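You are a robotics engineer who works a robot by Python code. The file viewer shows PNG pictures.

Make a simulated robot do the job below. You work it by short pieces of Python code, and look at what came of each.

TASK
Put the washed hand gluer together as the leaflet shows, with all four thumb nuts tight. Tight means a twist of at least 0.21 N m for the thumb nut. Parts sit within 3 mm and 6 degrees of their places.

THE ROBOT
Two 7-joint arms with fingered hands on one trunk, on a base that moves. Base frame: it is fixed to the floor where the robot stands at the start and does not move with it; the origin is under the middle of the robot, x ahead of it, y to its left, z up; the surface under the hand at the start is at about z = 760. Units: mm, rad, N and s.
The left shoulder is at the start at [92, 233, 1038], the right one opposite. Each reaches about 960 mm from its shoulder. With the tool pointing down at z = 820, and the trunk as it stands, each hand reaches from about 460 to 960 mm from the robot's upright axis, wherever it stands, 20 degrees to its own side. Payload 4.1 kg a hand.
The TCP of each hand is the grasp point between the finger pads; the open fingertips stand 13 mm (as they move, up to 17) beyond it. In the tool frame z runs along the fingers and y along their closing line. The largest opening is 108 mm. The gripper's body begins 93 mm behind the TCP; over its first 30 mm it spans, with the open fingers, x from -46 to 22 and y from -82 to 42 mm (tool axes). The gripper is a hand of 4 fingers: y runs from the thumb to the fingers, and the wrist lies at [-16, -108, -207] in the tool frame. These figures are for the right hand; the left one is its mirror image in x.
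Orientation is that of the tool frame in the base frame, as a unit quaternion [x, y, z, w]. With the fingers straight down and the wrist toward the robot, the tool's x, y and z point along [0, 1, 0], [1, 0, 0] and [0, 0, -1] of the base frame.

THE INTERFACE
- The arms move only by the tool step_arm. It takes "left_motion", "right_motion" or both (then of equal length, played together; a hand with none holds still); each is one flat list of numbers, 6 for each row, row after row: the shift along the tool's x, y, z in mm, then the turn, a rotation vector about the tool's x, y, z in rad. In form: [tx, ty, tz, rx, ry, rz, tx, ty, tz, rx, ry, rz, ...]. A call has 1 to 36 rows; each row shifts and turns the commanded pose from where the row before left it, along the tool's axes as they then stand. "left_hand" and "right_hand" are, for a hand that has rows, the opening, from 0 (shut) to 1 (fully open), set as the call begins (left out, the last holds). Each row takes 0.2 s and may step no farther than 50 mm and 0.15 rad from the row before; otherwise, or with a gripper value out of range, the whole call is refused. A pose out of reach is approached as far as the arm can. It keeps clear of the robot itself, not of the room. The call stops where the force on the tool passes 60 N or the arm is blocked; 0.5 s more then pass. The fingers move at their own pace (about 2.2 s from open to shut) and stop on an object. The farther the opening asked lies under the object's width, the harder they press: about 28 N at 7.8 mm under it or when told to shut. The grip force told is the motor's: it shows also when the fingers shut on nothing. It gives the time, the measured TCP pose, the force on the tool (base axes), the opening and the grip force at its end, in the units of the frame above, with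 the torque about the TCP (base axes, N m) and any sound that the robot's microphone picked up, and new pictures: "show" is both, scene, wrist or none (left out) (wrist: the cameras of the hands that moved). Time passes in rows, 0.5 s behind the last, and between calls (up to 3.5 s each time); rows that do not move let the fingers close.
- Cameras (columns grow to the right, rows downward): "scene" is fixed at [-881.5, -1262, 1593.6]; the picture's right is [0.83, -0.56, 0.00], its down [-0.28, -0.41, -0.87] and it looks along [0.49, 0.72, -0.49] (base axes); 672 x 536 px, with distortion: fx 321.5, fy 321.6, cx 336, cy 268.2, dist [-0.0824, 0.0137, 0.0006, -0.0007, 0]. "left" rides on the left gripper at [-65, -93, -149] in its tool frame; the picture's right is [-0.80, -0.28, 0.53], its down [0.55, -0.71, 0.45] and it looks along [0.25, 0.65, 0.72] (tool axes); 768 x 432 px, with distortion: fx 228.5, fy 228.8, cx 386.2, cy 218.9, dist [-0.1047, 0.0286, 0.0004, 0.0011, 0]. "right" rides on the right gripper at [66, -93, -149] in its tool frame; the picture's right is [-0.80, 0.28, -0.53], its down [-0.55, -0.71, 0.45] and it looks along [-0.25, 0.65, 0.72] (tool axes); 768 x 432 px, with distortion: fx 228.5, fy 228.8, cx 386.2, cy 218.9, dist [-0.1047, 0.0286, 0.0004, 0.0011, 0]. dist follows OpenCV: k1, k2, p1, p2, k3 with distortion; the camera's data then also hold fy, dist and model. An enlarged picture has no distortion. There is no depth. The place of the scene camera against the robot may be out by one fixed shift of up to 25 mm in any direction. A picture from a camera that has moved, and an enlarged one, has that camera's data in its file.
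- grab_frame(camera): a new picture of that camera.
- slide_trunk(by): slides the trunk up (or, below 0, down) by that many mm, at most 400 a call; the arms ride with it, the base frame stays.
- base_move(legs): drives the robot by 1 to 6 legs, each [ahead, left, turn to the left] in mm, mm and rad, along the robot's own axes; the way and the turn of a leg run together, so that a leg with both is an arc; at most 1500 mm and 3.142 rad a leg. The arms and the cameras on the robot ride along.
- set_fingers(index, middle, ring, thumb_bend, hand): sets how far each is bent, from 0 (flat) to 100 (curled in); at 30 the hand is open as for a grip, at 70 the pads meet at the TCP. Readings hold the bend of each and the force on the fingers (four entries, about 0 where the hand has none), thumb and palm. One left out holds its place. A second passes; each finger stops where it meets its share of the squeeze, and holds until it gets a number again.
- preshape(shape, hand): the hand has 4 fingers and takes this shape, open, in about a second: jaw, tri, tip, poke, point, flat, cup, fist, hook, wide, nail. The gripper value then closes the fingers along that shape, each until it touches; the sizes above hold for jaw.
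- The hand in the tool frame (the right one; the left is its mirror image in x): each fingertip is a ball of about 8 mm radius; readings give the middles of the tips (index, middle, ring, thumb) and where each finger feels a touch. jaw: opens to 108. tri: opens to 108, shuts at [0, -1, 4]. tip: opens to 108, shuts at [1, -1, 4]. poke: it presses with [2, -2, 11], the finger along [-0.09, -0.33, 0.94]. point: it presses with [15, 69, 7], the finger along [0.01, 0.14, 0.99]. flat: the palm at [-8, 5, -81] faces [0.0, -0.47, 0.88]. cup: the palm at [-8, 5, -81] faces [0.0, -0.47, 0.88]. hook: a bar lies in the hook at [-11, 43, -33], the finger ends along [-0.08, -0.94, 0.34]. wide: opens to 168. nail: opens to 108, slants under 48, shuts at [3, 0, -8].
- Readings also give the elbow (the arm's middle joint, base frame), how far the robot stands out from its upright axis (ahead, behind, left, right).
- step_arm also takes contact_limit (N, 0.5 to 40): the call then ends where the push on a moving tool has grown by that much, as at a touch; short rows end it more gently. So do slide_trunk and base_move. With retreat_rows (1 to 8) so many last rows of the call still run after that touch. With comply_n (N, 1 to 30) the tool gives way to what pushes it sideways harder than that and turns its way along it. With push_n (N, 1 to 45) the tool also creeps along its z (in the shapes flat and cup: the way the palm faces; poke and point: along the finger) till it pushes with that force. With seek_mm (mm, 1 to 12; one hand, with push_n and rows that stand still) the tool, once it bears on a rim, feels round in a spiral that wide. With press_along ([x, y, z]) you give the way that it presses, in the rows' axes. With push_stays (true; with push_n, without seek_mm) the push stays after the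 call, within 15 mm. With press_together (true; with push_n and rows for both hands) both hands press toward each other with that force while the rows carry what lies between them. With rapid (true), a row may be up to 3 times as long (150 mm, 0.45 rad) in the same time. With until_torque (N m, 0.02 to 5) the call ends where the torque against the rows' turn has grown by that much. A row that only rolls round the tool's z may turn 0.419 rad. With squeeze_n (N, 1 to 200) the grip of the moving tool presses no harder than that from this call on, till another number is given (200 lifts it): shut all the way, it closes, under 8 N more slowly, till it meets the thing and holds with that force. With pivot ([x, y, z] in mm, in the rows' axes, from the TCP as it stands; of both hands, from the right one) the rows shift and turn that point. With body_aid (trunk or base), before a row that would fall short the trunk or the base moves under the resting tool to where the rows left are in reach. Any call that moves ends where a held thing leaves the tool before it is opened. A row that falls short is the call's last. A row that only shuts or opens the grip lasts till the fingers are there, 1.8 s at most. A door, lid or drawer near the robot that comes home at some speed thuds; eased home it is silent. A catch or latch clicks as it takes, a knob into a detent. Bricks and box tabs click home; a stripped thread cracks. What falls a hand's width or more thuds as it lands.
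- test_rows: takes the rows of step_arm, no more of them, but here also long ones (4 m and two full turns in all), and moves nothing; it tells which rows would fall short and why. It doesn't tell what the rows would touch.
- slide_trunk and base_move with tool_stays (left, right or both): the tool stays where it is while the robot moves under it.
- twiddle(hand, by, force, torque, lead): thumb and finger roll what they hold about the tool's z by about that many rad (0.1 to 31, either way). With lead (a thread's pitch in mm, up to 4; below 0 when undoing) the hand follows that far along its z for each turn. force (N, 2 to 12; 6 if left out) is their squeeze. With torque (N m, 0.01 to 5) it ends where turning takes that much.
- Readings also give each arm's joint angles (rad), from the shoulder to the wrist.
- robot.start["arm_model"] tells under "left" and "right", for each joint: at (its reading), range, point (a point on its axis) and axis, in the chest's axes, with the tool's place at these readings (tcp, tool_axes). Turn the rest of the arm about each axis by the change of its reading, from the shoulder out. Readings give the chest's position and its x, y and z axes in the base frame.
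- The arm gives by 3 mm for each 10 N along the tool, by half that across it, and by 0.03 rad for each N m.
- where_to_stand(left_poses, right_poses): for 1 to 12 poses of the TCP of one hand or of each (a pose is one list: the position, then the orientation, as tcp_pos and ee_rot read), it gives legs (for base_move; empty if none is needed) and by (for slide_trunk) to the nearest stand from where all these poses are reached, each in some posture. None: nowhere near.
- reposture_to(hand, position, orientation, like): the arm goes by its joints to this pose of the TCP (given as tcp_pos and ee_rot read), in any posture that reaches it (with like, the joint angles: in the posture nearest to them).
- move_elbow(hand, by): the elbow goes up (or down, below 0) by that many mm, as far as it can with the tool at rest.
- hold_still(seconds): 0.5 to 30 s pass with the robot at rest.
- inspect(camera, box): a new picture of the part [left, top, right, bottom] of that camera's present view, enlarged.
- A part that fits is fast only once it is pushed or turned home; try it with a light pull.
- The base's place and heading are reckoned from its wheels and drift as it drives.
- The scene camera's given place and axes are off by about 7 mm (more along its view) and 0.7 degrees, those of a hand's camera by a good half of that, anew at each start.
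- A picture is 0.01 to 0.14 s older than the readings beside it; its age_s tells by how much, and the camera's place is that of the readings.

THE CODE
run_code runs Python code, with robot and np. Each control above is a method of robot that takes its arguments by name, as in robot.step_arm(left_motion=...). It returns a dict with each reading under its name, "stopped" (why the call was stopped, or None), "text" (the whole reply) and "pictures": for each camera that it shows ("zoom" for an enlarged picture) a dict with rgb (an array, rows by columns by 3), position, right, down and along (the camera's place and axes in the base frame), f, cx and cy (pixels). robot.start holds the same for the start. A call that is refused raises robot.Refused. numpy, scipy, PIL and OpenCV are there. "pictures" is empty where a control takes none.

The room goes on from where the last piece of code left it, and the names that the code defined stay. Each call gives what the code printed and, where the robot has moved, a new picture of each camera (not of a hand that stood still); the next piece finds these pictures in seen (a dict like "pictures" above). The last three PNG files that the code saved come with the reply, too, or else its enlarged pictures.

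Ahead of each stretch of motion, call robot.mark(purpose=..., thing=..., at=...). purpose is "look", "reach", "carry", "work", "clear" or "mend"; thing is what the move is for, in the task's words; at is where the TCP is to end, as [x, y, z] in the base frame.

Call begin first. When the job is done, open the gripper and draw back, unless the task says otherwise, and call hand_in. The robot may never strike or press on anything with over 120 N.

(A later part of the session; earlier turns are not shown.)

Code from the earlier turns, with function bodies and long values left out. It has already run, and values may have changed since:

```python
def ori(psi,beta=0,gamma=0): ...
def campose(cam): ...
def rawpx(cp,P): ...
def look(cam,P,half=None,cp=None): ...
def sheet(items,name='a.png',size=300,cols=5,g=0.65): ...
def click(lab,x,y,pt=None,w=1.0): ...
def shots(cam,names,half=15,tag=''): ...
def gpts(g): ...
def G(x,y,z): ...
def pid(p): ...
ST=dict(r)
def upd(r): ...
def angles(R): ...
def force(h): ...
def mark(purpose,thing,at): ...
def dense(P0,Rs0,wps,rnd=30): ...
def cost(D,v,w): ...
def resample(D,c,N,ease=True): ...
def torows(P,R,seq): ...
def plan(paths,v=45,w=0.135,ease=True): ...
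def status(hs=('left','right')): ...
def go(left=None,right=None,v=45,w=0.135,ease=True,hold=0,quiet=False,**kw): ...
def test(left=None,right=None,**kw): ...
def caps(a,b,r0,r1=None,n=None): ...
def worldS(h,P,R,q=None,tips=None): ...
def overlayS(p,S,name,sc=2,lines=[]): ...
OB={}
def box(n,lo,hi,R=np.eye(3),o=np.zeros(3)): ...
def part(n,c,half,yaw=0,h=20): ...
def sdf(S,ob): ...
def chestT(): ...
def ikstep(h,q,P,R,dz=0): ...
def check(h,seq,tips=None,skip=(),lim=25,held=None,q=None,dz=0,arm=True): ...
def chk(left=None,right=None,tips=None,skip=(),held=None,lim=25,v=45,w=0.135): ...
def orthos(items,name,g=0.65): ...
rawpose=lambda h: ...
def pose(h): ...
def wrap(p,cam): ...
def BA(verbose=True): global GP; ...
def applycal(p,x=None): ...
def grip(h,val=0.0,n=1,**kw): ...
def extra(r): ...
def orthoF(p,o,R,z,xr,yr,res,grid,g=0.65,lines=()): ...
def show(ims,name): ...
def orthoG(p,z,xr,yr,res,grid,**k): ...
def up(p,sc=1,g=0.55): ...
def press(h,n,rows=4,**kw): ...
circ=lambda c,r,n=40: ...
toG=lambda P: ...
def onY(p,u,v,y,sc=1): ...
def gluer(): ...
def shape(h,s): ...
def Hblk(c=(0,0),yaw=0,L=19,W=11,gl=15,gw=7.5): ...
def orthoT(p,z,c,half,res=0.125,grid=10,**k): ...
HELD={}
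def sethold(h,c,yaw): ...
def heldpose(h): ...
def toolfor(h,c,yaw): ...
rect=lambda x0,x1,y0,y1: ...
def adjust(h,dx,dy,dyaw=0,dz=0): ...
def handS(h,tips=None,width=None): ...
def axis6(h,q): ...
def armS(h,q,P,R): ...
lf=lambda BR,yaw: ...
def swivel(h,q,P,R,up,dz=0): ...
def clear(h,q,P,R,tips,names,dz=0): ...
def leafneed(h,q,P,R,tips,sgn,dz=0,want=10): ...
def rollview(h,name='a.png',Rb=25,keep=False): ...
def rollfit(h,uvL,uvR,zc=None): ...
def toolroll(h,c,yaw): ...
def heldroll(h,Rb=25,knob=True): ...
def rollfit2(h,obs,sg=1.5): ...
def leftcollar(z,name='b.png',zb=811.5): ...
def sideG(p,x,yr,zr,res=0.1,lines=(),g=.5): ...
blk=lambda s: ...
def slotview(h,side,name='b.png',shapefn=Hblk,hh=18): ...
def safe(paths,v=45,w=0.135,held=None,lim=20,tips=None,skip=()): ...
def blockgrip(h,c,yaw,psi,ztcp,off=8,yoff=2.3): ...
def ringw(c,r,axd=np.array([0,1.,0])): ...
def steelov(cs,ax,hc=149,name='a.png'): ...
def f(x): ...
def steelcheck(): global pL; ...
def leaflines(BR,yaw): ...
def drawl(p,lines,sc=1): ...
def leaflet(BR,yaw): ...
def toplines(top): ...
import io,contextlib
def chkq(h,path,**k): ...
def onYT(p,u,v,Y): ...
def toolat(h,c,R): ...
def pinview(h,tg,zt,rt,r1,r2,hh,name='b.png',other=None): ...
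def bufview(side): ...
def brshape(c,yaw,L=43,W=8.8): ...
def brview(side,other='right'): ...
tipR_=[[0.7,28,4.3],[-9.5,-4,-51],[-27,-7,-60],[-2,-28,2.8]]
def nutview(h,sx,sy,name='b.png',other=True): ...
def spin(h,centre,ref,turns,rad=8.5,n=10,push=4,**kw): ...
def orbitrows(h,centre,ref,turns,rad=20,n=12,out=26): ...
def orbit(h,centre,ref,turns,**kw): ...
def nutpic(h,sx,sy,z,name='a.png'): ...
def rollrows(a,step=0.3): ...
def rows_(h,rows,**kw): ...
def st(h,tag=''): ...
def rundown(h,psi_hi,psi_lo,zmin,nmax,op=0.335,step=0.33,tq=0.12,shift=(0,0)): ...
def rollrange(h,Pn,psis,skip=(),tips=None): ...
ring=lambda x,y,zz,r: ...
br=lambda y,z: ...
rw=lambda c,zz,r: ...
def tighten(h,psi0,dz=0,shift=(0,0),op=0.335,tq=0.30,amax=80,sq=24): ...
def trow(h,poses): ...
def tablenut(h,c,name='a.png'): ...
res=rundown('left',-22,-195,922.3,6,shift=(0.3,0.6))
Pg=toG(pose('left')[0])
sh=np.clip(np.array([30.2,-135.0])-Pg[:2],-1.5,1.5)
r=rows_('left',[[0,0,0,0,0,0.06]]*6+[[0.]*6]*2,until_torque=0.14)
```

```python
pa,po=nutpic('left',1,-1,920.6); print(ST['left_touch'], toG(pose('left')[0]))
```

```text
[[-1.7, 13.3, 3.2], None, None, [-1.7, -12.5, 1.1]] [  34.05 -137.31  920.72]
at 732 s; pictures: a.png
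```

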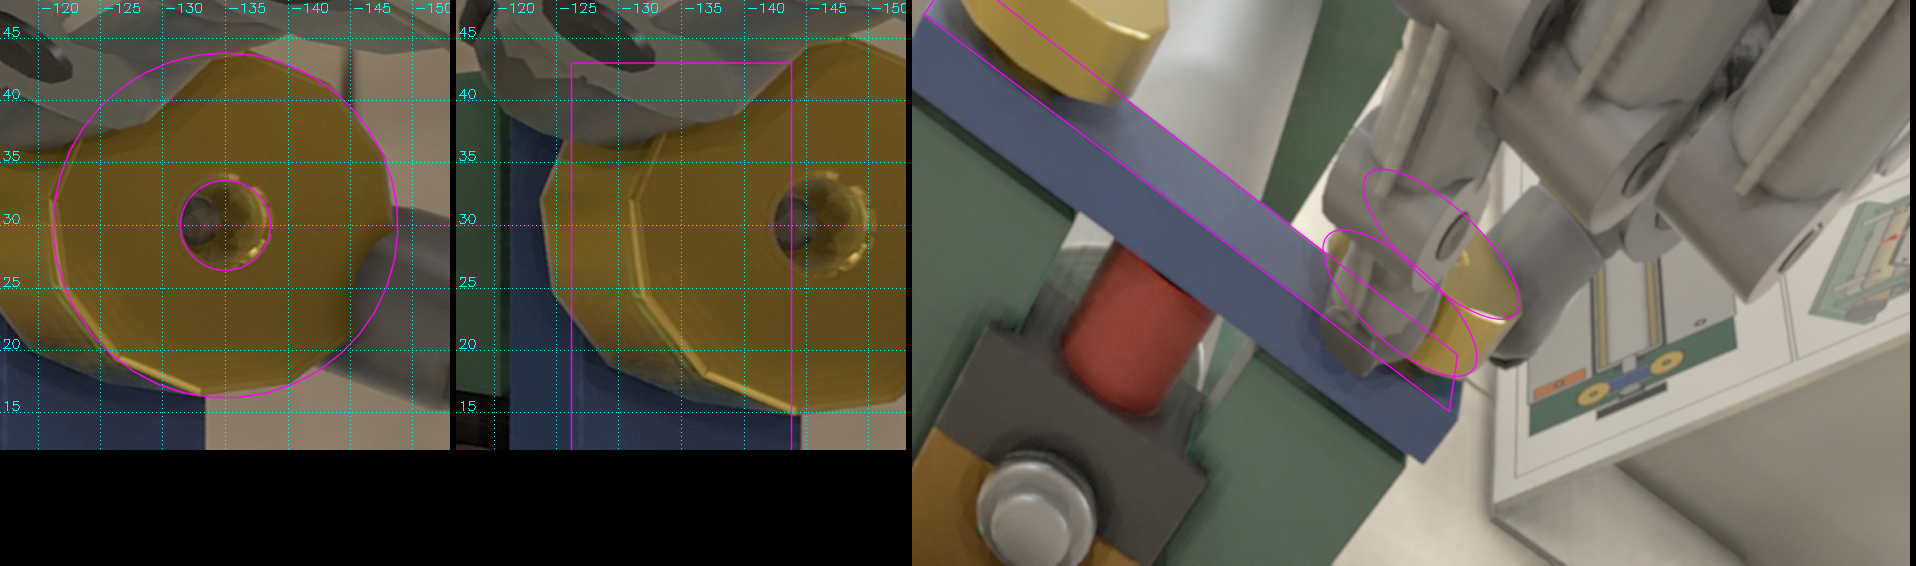

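View /workdir/runs/start0/a.png

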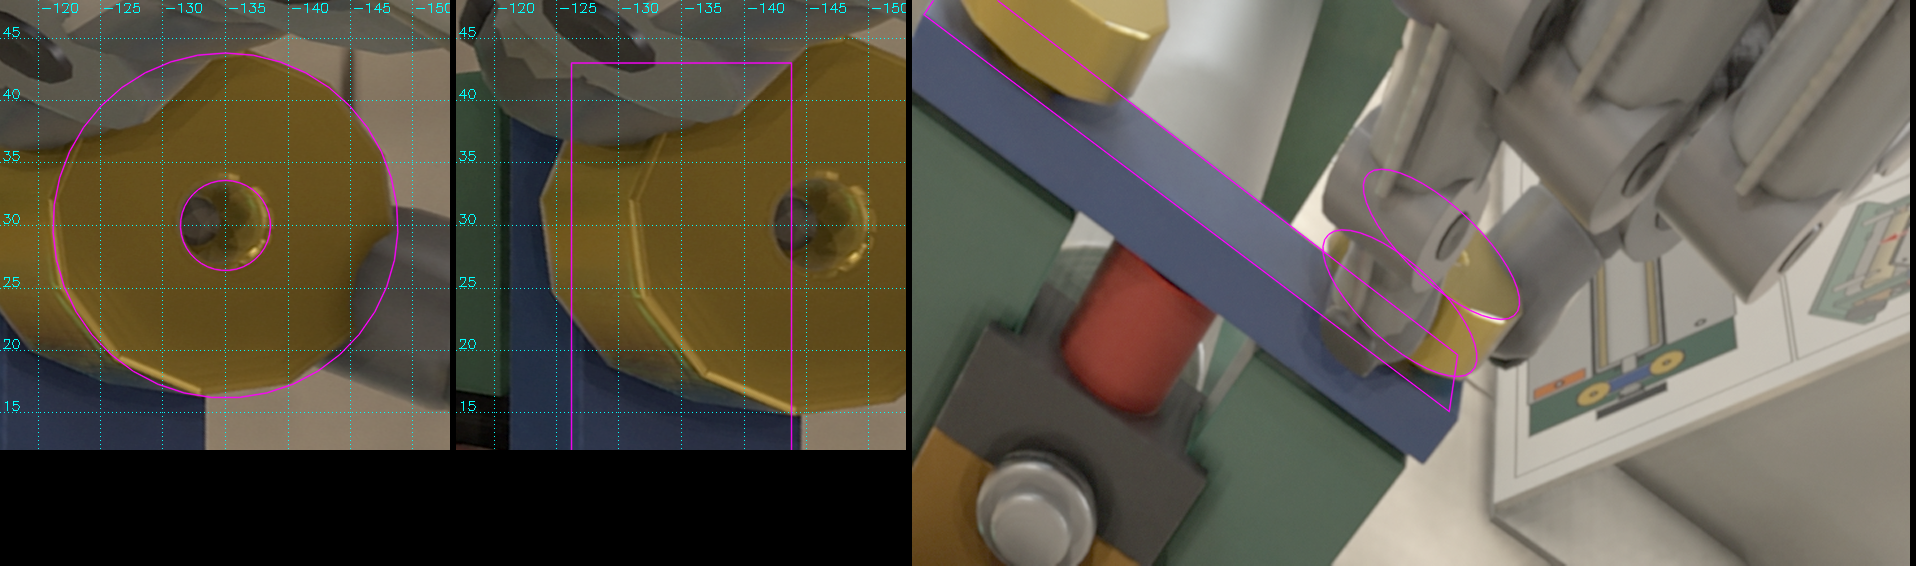

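```python
mark('work','thumb nut',G(30,-134.8,918))
P,R=pose('left'); Pt=G(30.1,-134.8,918.0)
rows=[[0.]*6]*2
rr,_=plan({'left':[(Pt+[0,0,2.6],ori(-100)),(Pt+[0,0,1],ori(-82)),(Pt,ori(-80))]},45,0.15,False)
r=rows_('left',np.vstack([rows,rr['left']]),left_hand=0.335); st('left','open')
print(toG(pose('left')[0]))
pa,po=nutpic('left',1,-1,920.6)
```

```text
open t 735.6 G [  27.5 -132.3  918.5] ang [-79.9  -0.    0.3] F [0.0, -0.1, -0.6] M [0.02, 0.03, 0.0] w 35.3 g 0.0  
[  28.25 -132.61  918.69]
at 736 s; pictures: scene, left, a.png
```

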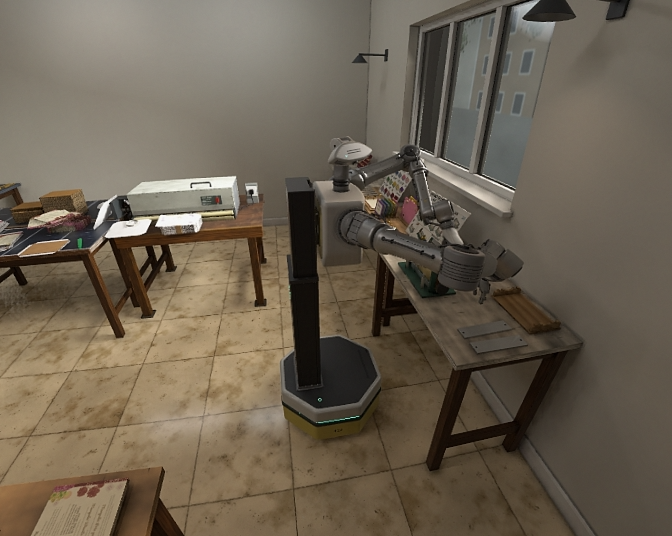

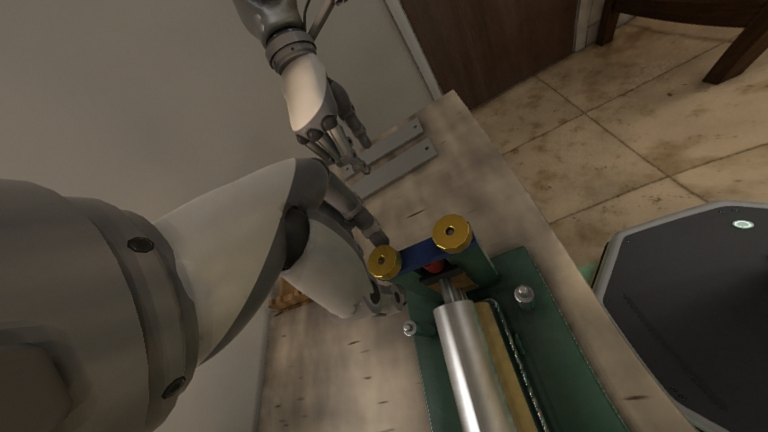

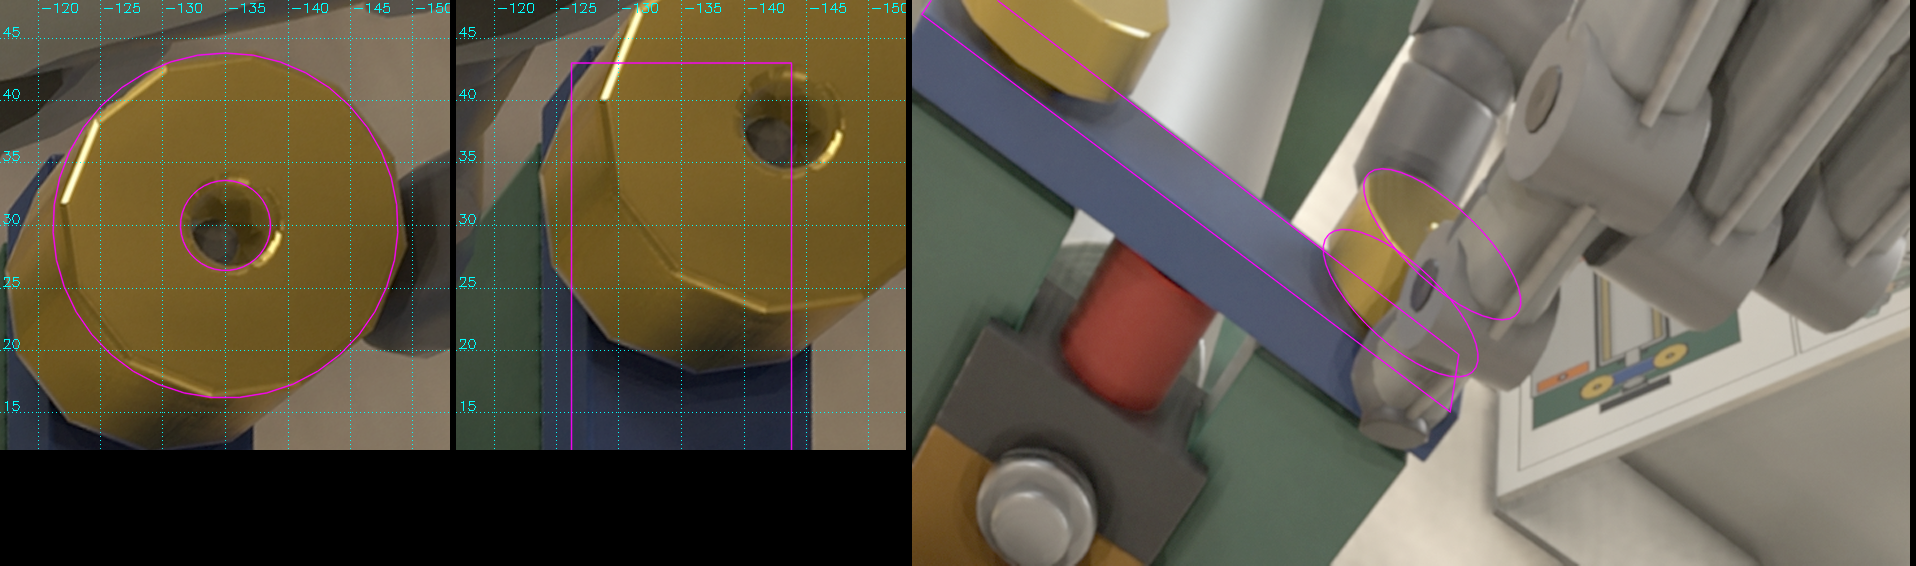

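```python
P,R=pose('left'); d=R.T@np.array([1.7,-2.8,-0.4])
r=rows_('left',[np.r_[d,0,0,0],[0.]*6]); 
r=rows_('left',[[0.]*6]*5,squeeze_n=28,left_hand=0.0); extra(r); st('left','grip'); print(ST['left_touch'])
r=rows_('left',[[0,0,0,0,0,0.06]]*9+[[0.]*6],until_torque=0.36); extra(r); st('left','turn'); print(ST['left_touch'])
pa,po=nutpic('left',1,-1,920.6)
```

```text
grip t 738.2 G [  30.3 -135.   917.7] ang [-79.9  -0.    0.3] F [2.0, -1.2, -0.2] M [-0.04, 0.03, 0.06] w 21.3 g 28.0  
[[-1.2, 13.4, 3.5], None, None, [0.4, -13.6, 3.0]]
turn t 741.5 G [  28.4 -134.6  918.5] ang [-110.3   -0.1   -0. ] F [1.3, -0.7, 0.1] M [-0.05, -0.01, 0.32] w 20.5 g 27.8  
[[-1.5, 11.5, 4.1], None, None, [0.9, -13.2, 1.5]]
at 742 s; pictures: scene, left, a.png
```

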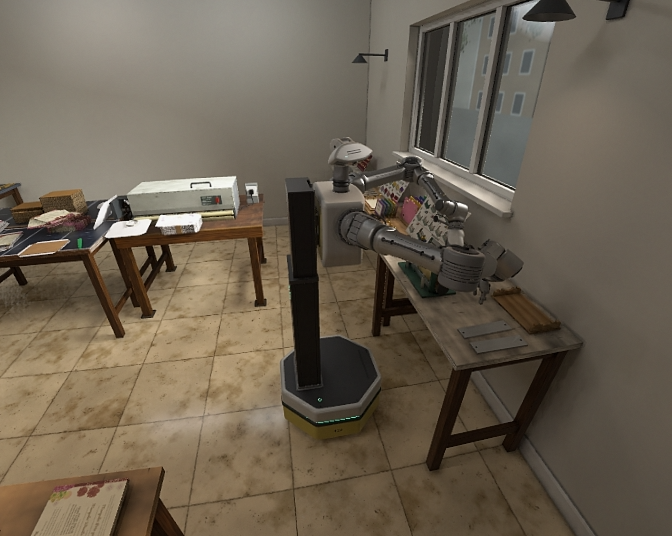

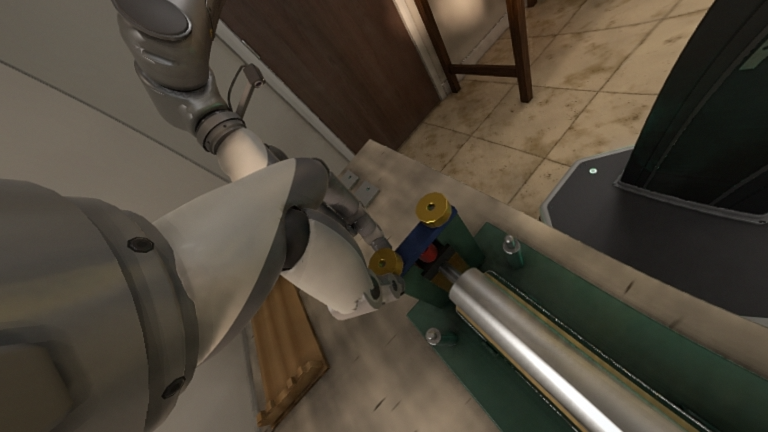

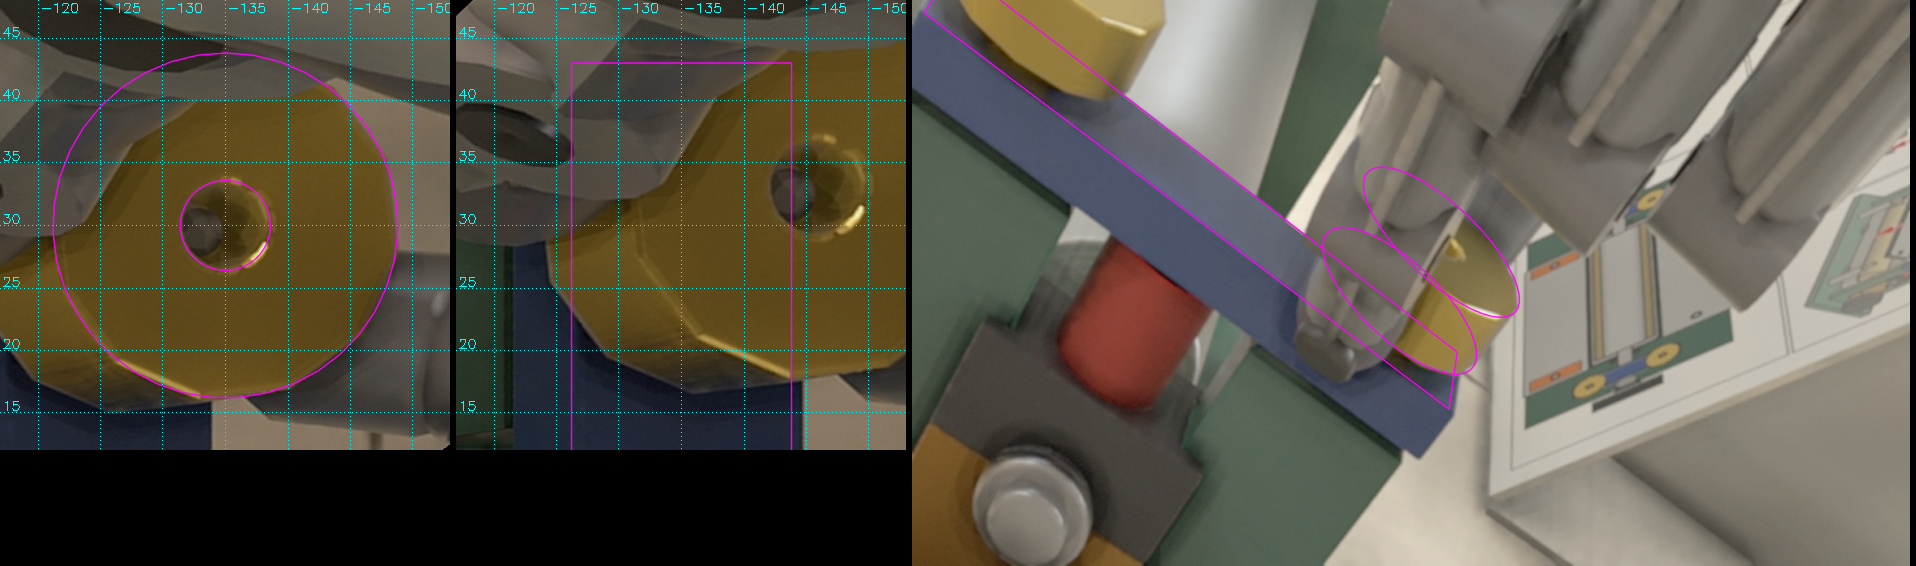

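```python
HELD.pop('left',None); c=G(30,-135,0); box('nutBR',(-13,-13,910.5),(13,13,921),np.eye(3),np.array([c[0],c[1],0]))
P,R=pose('left'); N1=np.array([271.3,99.3,774.3])
mark('clear','thumb nut',P+[0,0,40])
r=rows_('left',[[0.]*6]*2,left_hand=0.38); st('left')
path=[(P+[0,0,45],ori(-106),14),([335,-230,975],ori(-95),50),([285,-30,960],ori(-85),50),(N1+[0,-10,90],ori(-80),40),(N1+[0,0,20],ori(-80))]
mark('reach','thumb nut',N1)
if safe({'left':path},tips=tipR_,skip=('nut1','nutBR','studBR')):
    go(left=path,hold=1)
    p=tablenut('left',N1)
```

```text
t 743.3 G [  29.2 -136.5  918.6] ang [-110.8    0.1    0.1] F [-0.4, 0.2, -0.2] M [0.05, 0.0, 0.0] w 44.1 g 0.1  
left rows 16 ik err 0.4 end q [ 1.22  1.7  -1.76  2.2   2.17 -0.54 -1.19] 
   near: {'bridgeR': (18.7, 0, (2, -28, 4))}
left P [271.66  99.6  795.19] ang [-80.05   0.     0.01] F [-0.22 -0.52 -0.4 ] M [-0.02 -0.01  0.  ] w 44.1 grip 0.0 ff [0.0, 0.0, 0.1, 0.0, 0.0, 0.0]  
   q [ 1.32  1.68 -1.89  2.19  2.2  -0.5  -1.23] elbow [  47.  317. 1243.] chest z 1152.5
at 748 s; pictures: scene, left, a.png
```

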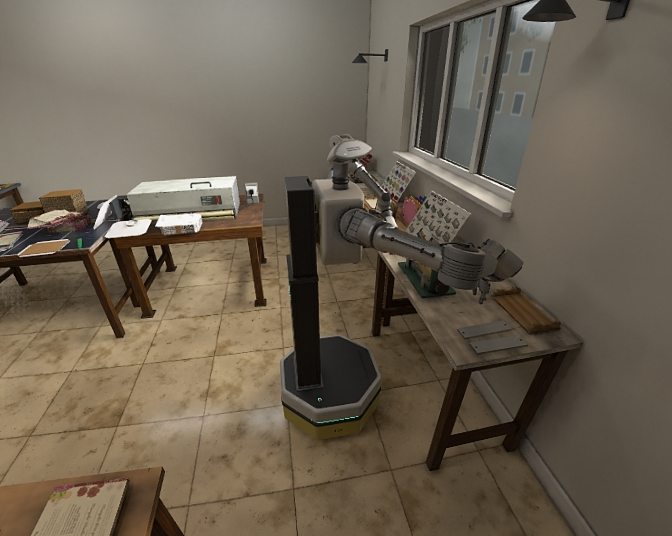

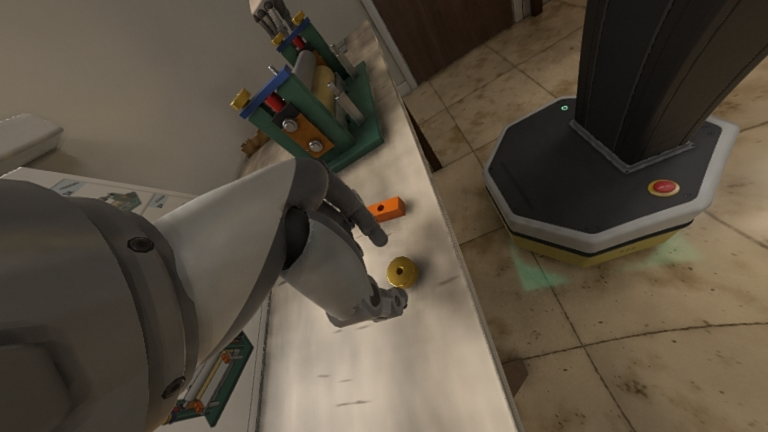

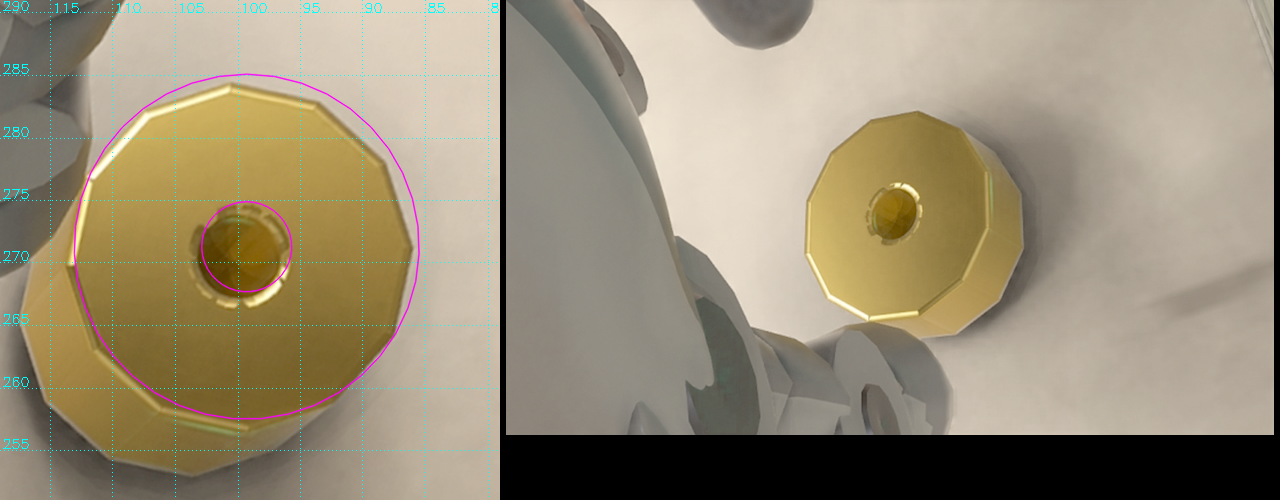

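```python
N1=np.array([270.5,99.8,774.0]); Rn=ori(-72)
off=Rn@np.array([0.5,0,0])
go(left=[(N1-off+[0,0,6],Rn),(N1-off,Rn)],v=6,contact_limit=4)
grip('left',0.0,n=5,squeeze_n=8)
p=tablenut('left',N1)
```

```text
left P [271.19  99.97 773.83] ang [-71.92  -0.08   0.28] F [-0.33 -0.25  0.5 ] M [-0.01 -0.03 -0.04] w 44.1 grip 0.1 ff [0.0, 0.0, 0.0, 0.1, 0.1, 0.0]  
   q [ 1.37  1.66 -2.04  2.22  2.08 -0.33 -1.06] elbow [  54.  320. 1241.] chest z 1149.5
left P [269.65  99.52 773.75] ang [-71.99  -0.07   0.33] F [ 0.03  0.45 -0.2 ] M [ 0.03 -0.01  0.02] w 21.1 grip 8.1 ff [7.6, 0.1, 0.0, 0.0, 7.6, 0.0] [[-0.4, 12.2, 3.5], None, None, [-0.1, -14.1, 3.1]] 
   q [ 1.37  1.66 -2.04  2.22  2.08 -0.33 -1.05] elbow [  54.  320. 1241.] chest z 1149.5
   tips [[-1.2, 16.9, 4.0], [8.8, -4.8, -60.3], [27.2, -5.8, -68.5], [1.0, -20.1, 2.7]]
at 752 s; pictures: scene, left, a.png
```

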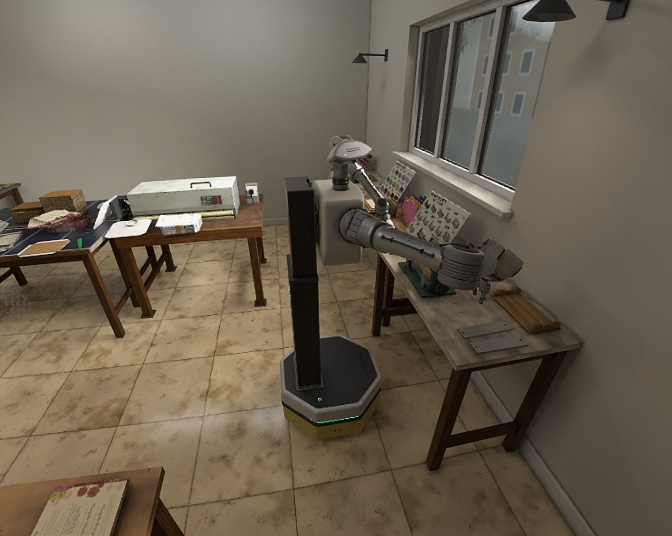

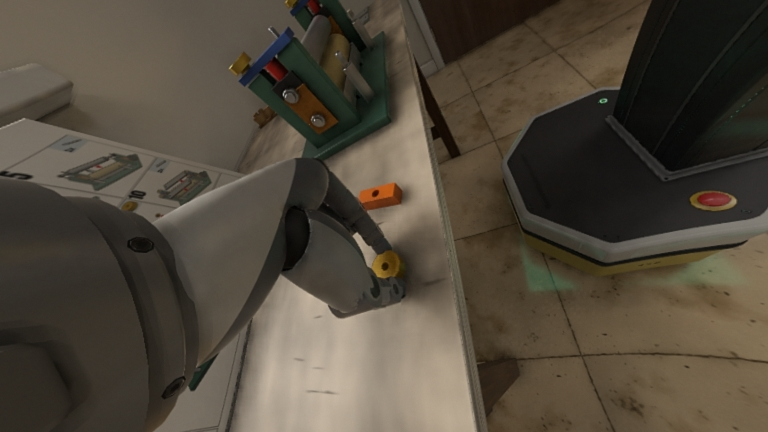

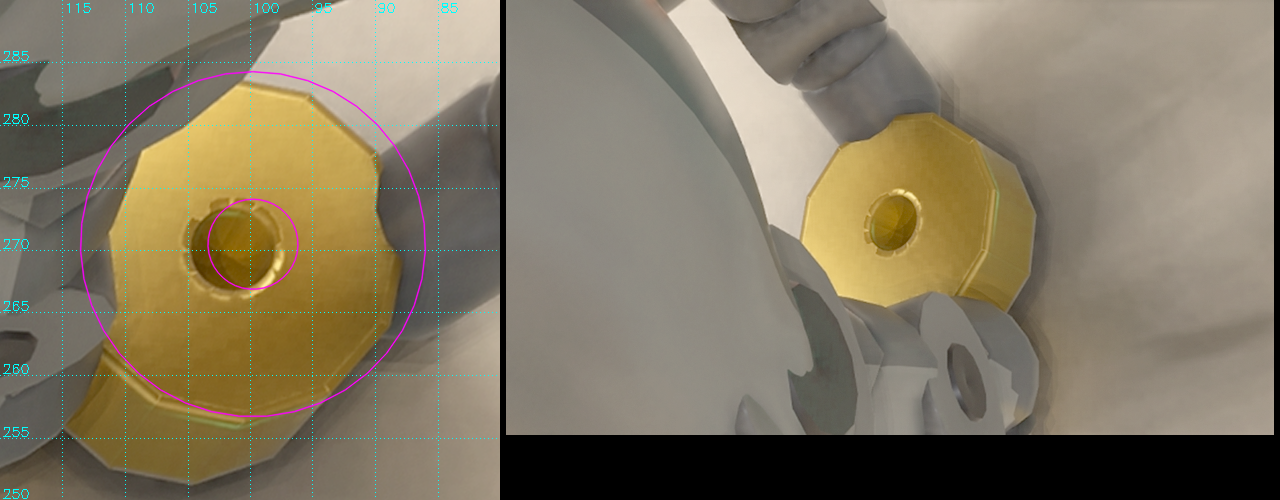

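```python
sethold('left',[270.0,101.4,772.6],0); OB.pop('nut1',None)
P,R=pose('left')
Pt,Rt=toolat('left',G(-30,135,936),ori(-50))
path=[(P+[0,0,30],R,12),([285,30,925],ori(-62),50),([308,-95,962],ori(-52),20),(Pt+[0,0,10],Rt,5),(Pt,Rt)]
mark('carry','thumb nut',Pt+[0,0,-11])
if safe({'left':path},held=[[0,0,6,12]],v=38):
    go(left=path,v=38,hold=1)
    p=nutview('left',-1,1,'a.png')
    p=look('left',G(30,135,918),half=30)
    show([orthoG(p,920.7,(12,48),(117,153),0.08,5,g=.8,lines=[circ((30,135),13.8),circ((30,135),3.6)]),up(p)],'b.png')
```

```text
held at [ 0.92 -1.67  1.16]
left rows 11 ik err 45.9 end q [ 2.02  1.29 -2.46  2.51  0.34 -0.4   1.45] 
   near: {'table': (8.4, 0, (0, 0, 6)), 'studFL': (1.7, 10, (0, 0, 6)), 'bridgeL': (12.7, 10, (0, 0, 6))}
TEST: left hand would fall short: row 6, 7, 8, 9, 10 (row 6: joint 3, 4 at its end (1 is at the shoulder); short by 11.0 mm and 0.017 rad; another posture of the arm reaches the last pose; with body_aid the robot looks for a place from which the rows are in reach)
left fingertips at the last pose, as now bent (base frame): [[248.0, -252.0, 934.0], [251.0, -228.0, 999.0], [268.0, -221.0, 1007.0], [238.0, -215.0, 935.0]]
at 752 s; pictures: scene
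```

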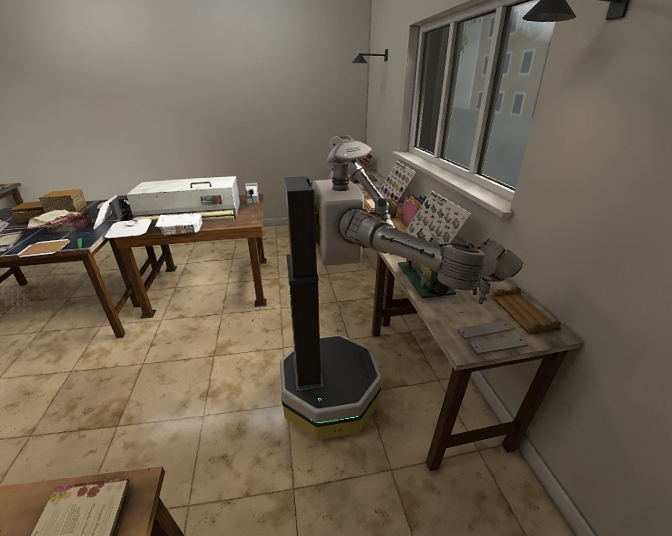

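```python
P,R=pose('left')
for dz in(0,40,70,100):
  for psi in(-30,-45,-60,-75):
    Pt,Rt=toolat('left',G(-30,135,936),ori(psi))
    pth=[(P+[0,0,30+dz],R,12),([285,30,925+dz*.3],ori(-75),50),([308,-95,962],ori(psi),20),(Pt+[0,0,10],Rt,5),(Pt,Rt)]
    seq=plan({'left':pth})[1]['left']
    seq=[(a,b) for a,b in seq if a[2]>=P[2]+dz-1]
    b=io.StringIO()
    with contextlib.redirect_stdout(b): check('left',seq,dz=dz,lim=0)
    print(dz,psi,b.getvalue().split('\n')[0])
print([ (j['range']) for j in robot.start['arm_model']['left']['joints']] if 'joints' in robot.start['arm_model']['left'] else robot.start['arm_model']['left'])
```

```text
0 -30 left rows 13 ik err 66.6 end q [ 2.12  1.18 -2.57  2.51  0.19 -0.65  1.96] 
0 -45 left rows 11 ik err 51.2 end q [ 2.06  1.26 -2.51  2.51  0.24 -0.45  1.63] 
0 -60 left rows 10 ik err 37.1 end q [ 1.88  1.36 -2.22  2.51  0.75 -0.4   0.91] 
0 -75 left rows 10 ik err 0.3 end q [ 1.67  1.39 -1.83  2.49  1.41 -0.5   0.16] 
40 -30 left rows 12 ik err 36.3 end q [ 1.97  1.14 -2.55  2.51  0.06 -0.71  2.03] 
40 -45 left rows 10 ik err 28.6 end q [ 1.82  1.27 -2.36  2.5   0.2  -0.54  1.57] 
40 -60 left rows 9 ik err 20.3 end q [ 1.62  1.35 -2.05  2.5   0.66 -0.47  0.9 ] 
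40 -75 left rows 9 ik err 0.2 end q [ 1.56  1.35 -1.87  2.47  1.2  -0.45  0.25] 
70 -30 left rows 11 ik err 18.5 end q [ 1.81  1.14 -2.46  2.5   0.04 -0.77  1.98] 
70 -45 left rows 9 ik err 14.3 end q [ 1.57  1.28 -2.15  2.49  0.26 -0.63  1.42] 
70 -60 left rows 8 ik err 4.9 end q [ 1.42  1.33 -1.91  2.47  0.62 -0.53  0.86] 
70 -75 left rows 8 ik err 0.1 end q [ 1.48  1.32 -1.88  2.44  1.06 -0.43  0.31] 
100 -30 left rows 11 ik err 15.2 end q [ 1.52  1.18 -2.2   2.48  0.11 -0.87  1.77] 
100 -45 left rows 9 ik err 5.8 end q [ 1.28  1.27 -1.87  2.47  0.32 -0.73  1.25] 
100 -60 left rows 8 ik err 0.4 end q [ 1.27  1.3  -1.82  2.44  0.57 -0.56  0.83] 
100 -75 left rows 8 ik err 0.4 end q [ 1.38  1.29 -1.87  2.4   0.95 -0.42  0.35] 
{'at': [1.4947, 0.42603, -0.75311, 1.78687, 0.92223, -2.01568, 1.31004], 'range': [[-1.15192, 2.96706], [-0.40143, 2.56563], [-2.56563, 2.56563], [0.03491, 2.51327], [-2.86234, 2.86234], [-2.00713, 2.00713], [-3.00197, 3.00197]], 'point': [[66.8, 167.7, 0.2], [88.4, 235.3, 19.3], [202.0, 251.7, 15.6], [471.6, 262.7, 22.5], [495.0, 169.3, 76.2], [528.1, -9.3, 223.3], [561.4, -9.4, 179.6]], 'axis': [[0.0009, -0.9559, -0.2937], [0.073, -0.2928, 0.9534], [-0.9893, -0.1423, 0.032], [0.0422, -0.4895, -0.871], [0.0758, 0.8708, -0.4858], [-0.7685, -0.2594, -0.5849], [-0.6061, 0.0023, 0.7954]], 'slides': [False, False, False, False, False, False, False], 'tcp': [637.4, -26.1, 17.0], 'tool_axes': [[0.0, 1.0, -0.0029], [1.0, 0.0, 0.0054], [0.0054, -0.0029, -1.0]]}
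at 752 s; pictures: none, as the robot has not moved
```

```python
for psi in(-66,-72):
    Pt,Rt=toolat('left',G(-30,135,936),ori(psi))
    pth=[(P+[0,0,30],R,12),([290,20,920],ori(-76),50),([312,-90,955],ori(psi-3),18),(Pt+[0,0,8],Rt,4),(Pt,Rt)]
    print(psi,safe({'left':pth},held=[[0,0,6,12]],v=38))
Pn=G(-30,135,924)
base=[(P+[0,0,30],R),([290,20,920],ori(-76)),([312,-90,955],ori(-75)),(Pn,ori(-75))]
for psi in(-55,-60,-65,-210,-225,-240):
    print(psi,trow('left',base+[(Pn,ori((psi-75)/2)),(Pn,ori(psi))])[:130].replace('\n',' '))
print(chkq('left',pth+[(Pn,ori(-75)),(Pn,ori(-150)),(Pn,ori(-235))],tips=tipR_,lim=30,skip=('studFL','table')))
```

```text
left rows 11 ik err 12.3 end q [ 1.69  1.4  -1.92  2.51  1.09 -0.49  0.53] 
   near: {'table': (7.9, 0, (0, 0, 6)), 'studFL': (1.7, 10, (0, 0, 6)), 'bridgeL': (12.7, 10, (0, 0, 6))}
-66 True
left rows 11 ik err 0.3 end q [ 1.65  1.4  -1.83  2.51  1.31 -0.5   0.28] 
   near: {'table': (7.9, 0, (0, 0, 6)), 'studFL': (1.7, 10, (0, 0, 6)), 'bridgeL': (12.7, 10, (0, 0, 6))}
-72 True
-55 every row is in reach left fingertips at the last pose, as now bent (base frame): [[247.0, -250.0, 921.0], [252.0, -227.0, 986.0],
-60 every row is in reach left fingertips at the last pose, as now bent (base frame): [[246.0, -250.0, 921.0], [253.0, -228.0, 986.0],
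-65 every row is in reach left fingertips at the last pose, as now bent (base frame): [[244.0, -250.0, 921.0], [253.0, -229.0, 986.0],
-210 every row is in reach left fingertips at the last pose, as now bent (base frame): [[235.0, -219.0, 921.0], [239.0, -242.0, 986.0],
-225 every row is in reach left fingertips at the last pose, as now bent (base frame): [[239.0, -217.0, 921.0], [237.0, -240.0, 986.0],
-240 every row is in reach left fingertips at the last pose, as now bent (base frame): [[243.0, -216.0, 921.0], [236.0, -238.0, 986.0],
left rows 31 ik err 0.5 end q [ 1.62  0.8  -1.51  2.15  2.04 -1.82 -2.44]     near: {'gd1': (27.7, 0, (-1, 31, -1)), 'bridgeL': (4.2, 21, (2, -28, 4)), 'postFL': (16.5, 18, (-1, 28, 6)), 'bufL': (13.7, 21, (2, -28, 4)), 'nutBL': (6.9, 21, (2, -31, -4)), 'postBL': (19.6, 21, (2, -28, 4)), 'studBL': (17.5, 21, (2, -31, -4))}
at 752 s; pictures: scene
```

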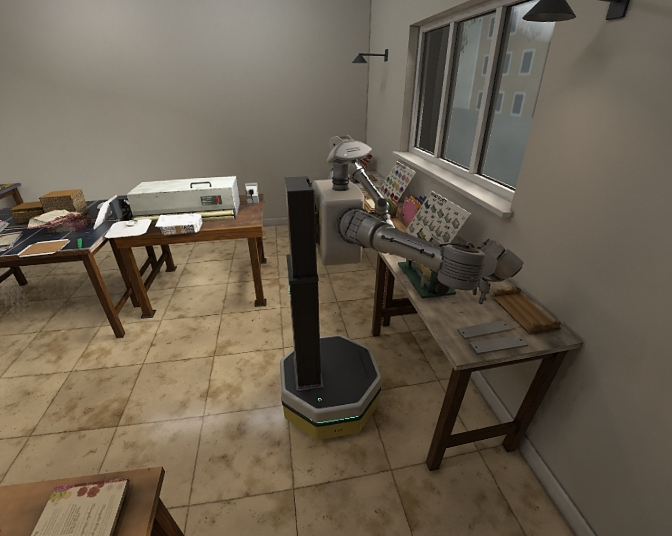

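```python
Pt,Rt=toolat('left',G(-30,135,936),ori(-73))
path=[(P+[0,0,30],R,12),([292,20,920],ori(-76),50),([313,-90,955],ori(-76),18),(Pt+[0,0,8],Rt,4),(Pt,Rt)]
mark('carry','thumb nut',Pt+[0,0,-11])
if safe({'left':path},held=[[0,0,6,12]],v=36):
    go(left=path,v=36,hold=1)
    p=nutview('left',-1,1,'a.png')
    p=look('left',G(30,135,918),half=30)
    if p is not None: show([orthoG(p,920.7,(12,48),(117,153),0.08,5,g=.8,lines=[circ((30,135),13.8),circ((30,135),3.6)]),up(p)],'b.png')
```

```text
left rows 11 ik err 0.3 end q [ 1.65  1.4  -1.83  2.5   1.34 -0.5   0.24] 
   near: {'table': (7.9, 0, (0, 0, 6)), 'studFL': (1.7, 10, (0, 0, 6)), 'bridgeL': (12.7, 10, (0, 0, 6))}
left P [ 314.95 -123.62  938.46] ang [-73.18   0.02  -0.06] F [ 0.34 -0.29 -0.6 ] M [ 0.01 -0.01  0.03] w 21.1 grip 7.8 ff [7.6, 0.0, 0.1, 0.0, 7.5, 0.0] [[-0.5, 11.5, 4.1], None, None, [-0.1, -14.4, 3.2]] 
   q [ 1.72  1.4  -1.93  2.51  1.29 -0.45  0.26] elbow [ 152.  260. 1292.] chest z 1154.7
left held in G [-30.21 135.62 937.3 ] tilt [-0.2   0.34]
at 755 s; pictures: scene, left, b.png
```

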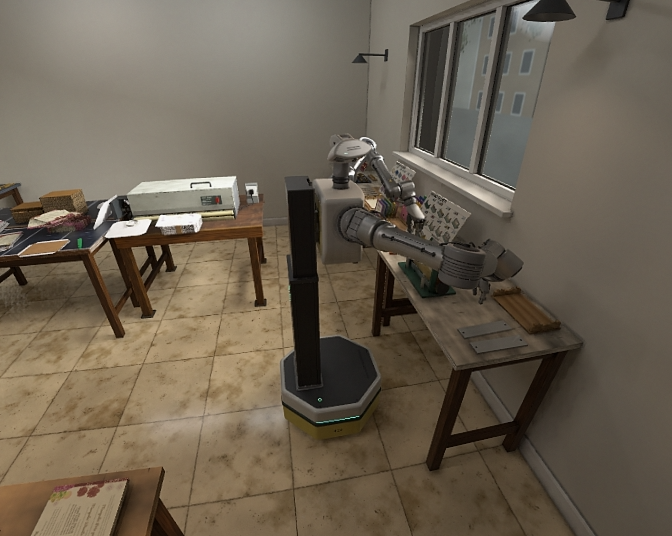

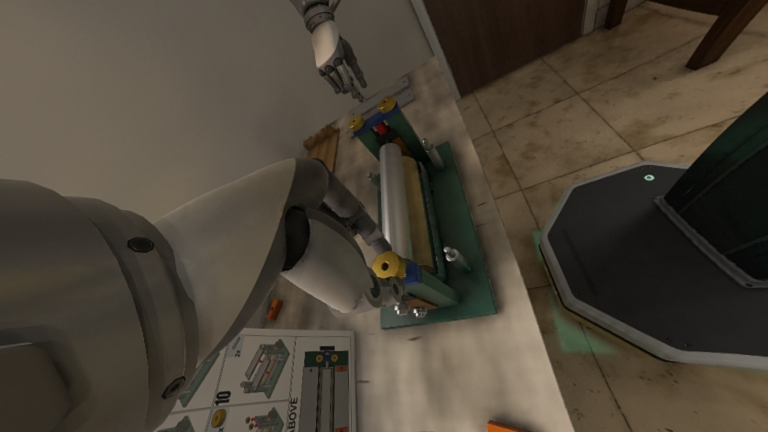

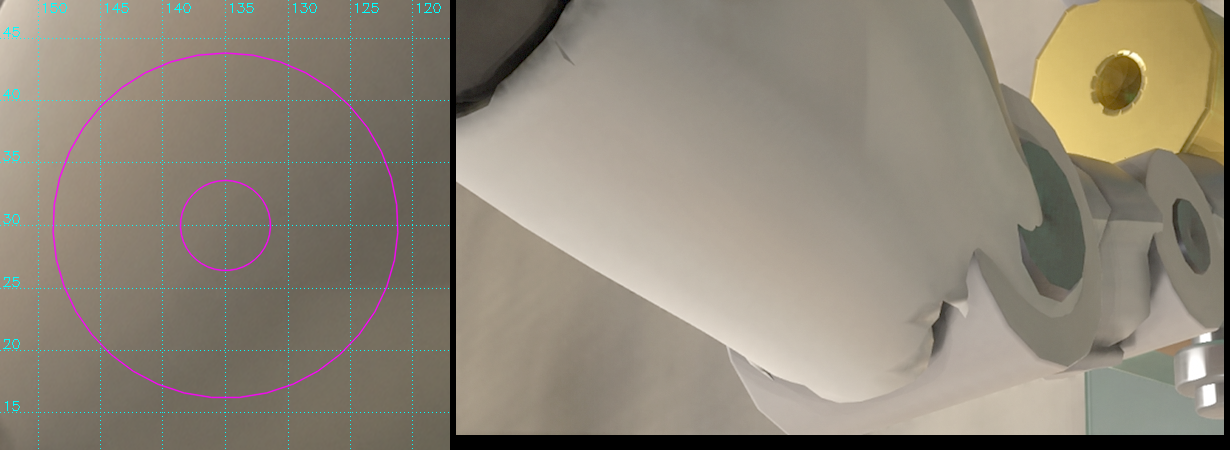

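View /workdir/runs/start0/a.png

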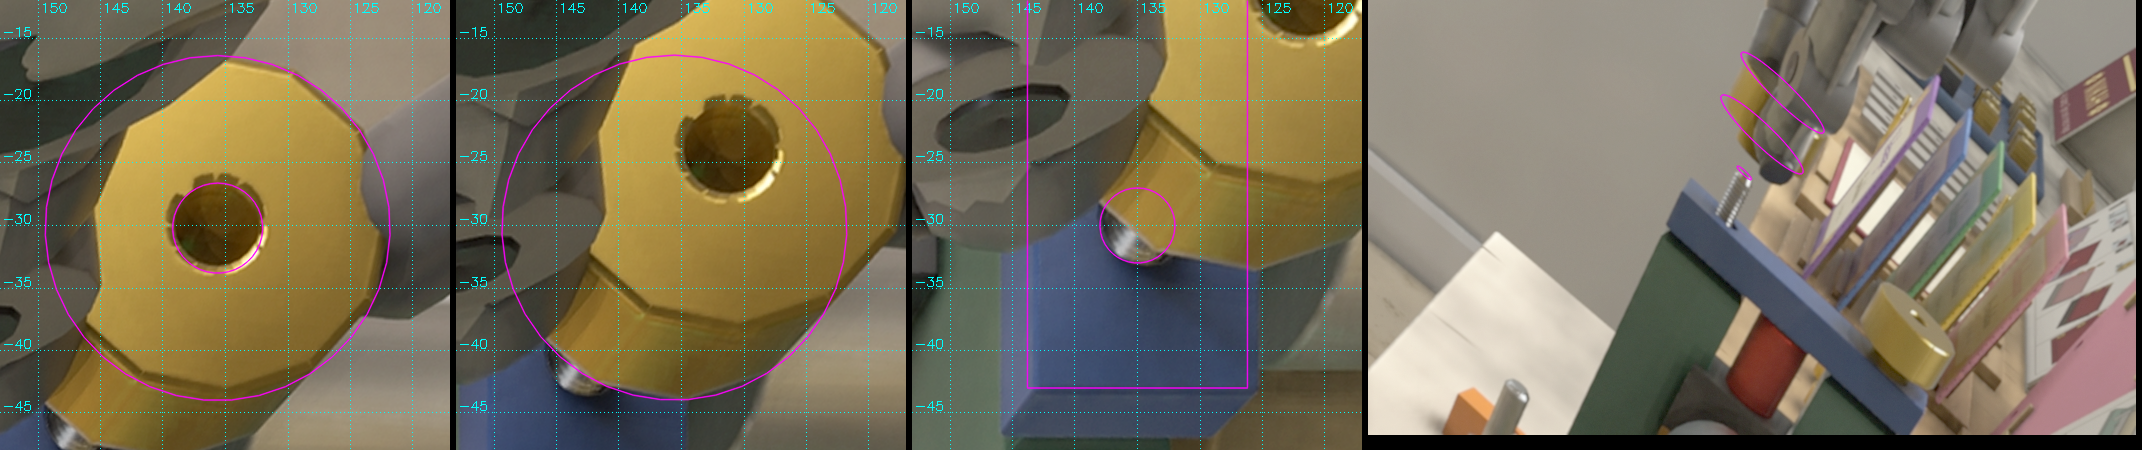

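```python
p=look('left',G(-50,112,875),half=55)
ims=[orthoG(p,851.8,(-74,-44),(81,111),0.07,5,g=.8,lines=[circ((-59,96.2),4)]),orthoG(p,906.4,(-52,-22),(118,150),0.07,5,g=.7,lines=[rect(-43,43,135-8.8,135+8.8)]),up(p)]
show(ims,'c.png')
```

```text
at 755 s; pictures: c.png
```

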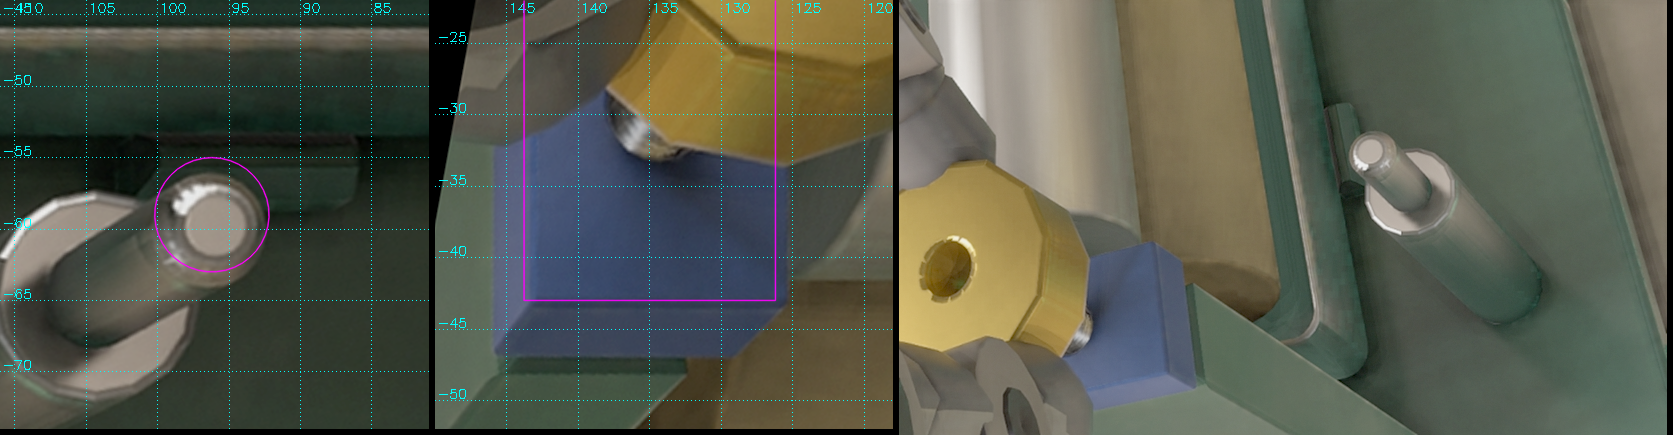

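View /workdir/runs/start0/c.png

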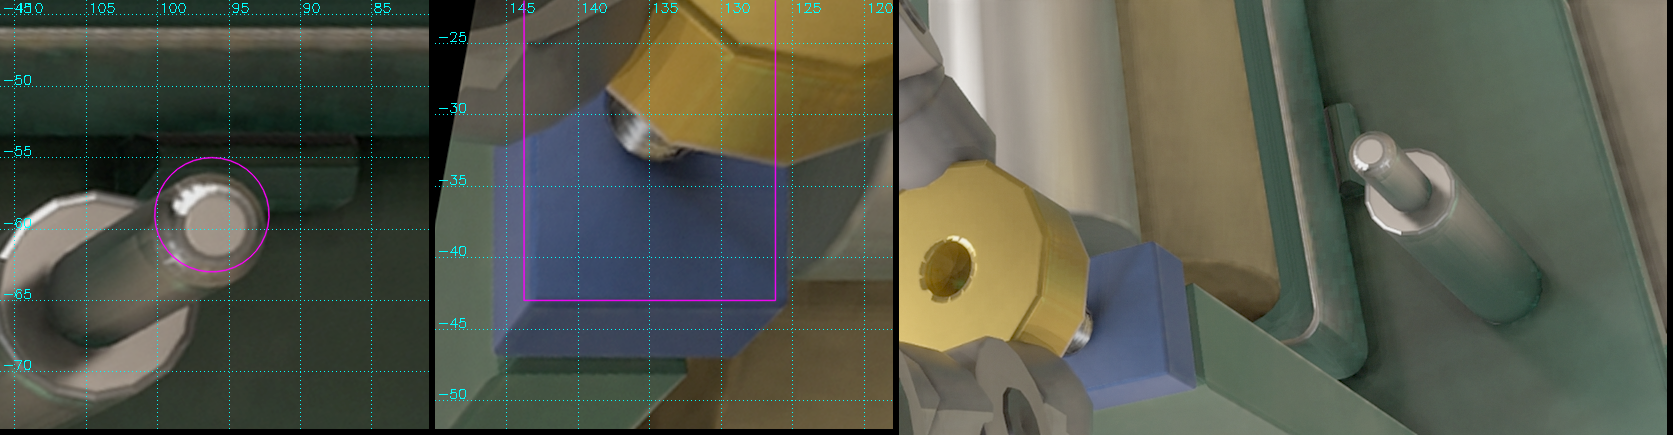

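```python
Pa,Ra=adjust('left',-0.4,-1.0)
go(left=[(Pa+[0,0,-2],Ra),(Pa+[0,0,-13],Ra)],v=1.9,contact_limit=2.5); st('left')
p=nutview('left',-1,1,'a.png')
```

```text
STOPPED stopped in row 9 (left hand): the force on the tool changed by as much as was asked; the commanded pose now lies on the row's line, as far along as the tool got
  >> stopped in row 9 (left hand): the force on the tool changed by as much as was asked; the commanded pose now lies on the row's line, as far along as the tool got
left P [ 314.93 -123.57  926.21] ang [-73.15   0.07  -0.02] F [-1.17 -0.05  0.1 ] M [ 0.02 -0.01  0.01] w 20.9 grip 8.2 ff [7.4, 0.0, 0.1, 0.0, 8.0, 0.1] [[0.1, 10.6, 3.4], None, None, [0.8, -15.7, 2.7]] 
   q [ 1.67  1.39 -1.93  2.51  1.22 -0.44  0.3 ] elbow [ 154.  263. 1283.] chest z 1154.7
 t 757.6 G [-30.3 133.7 926.3] ang [-73.1   0.    0. ] F [-1.1, 0.4, 0.1] M [0.01, -0.02, 0.01] w 20.9 g 8.2 stopped in row 9 (left hand): the force on the tool changed by as much as was asked; the commanded pose now lies on the row's line, as far along as the tool got 
left held in G [-30.23 135.68 925.05] tilt [-0.24  0.29]
at 758 s; pictures: scene, left
```

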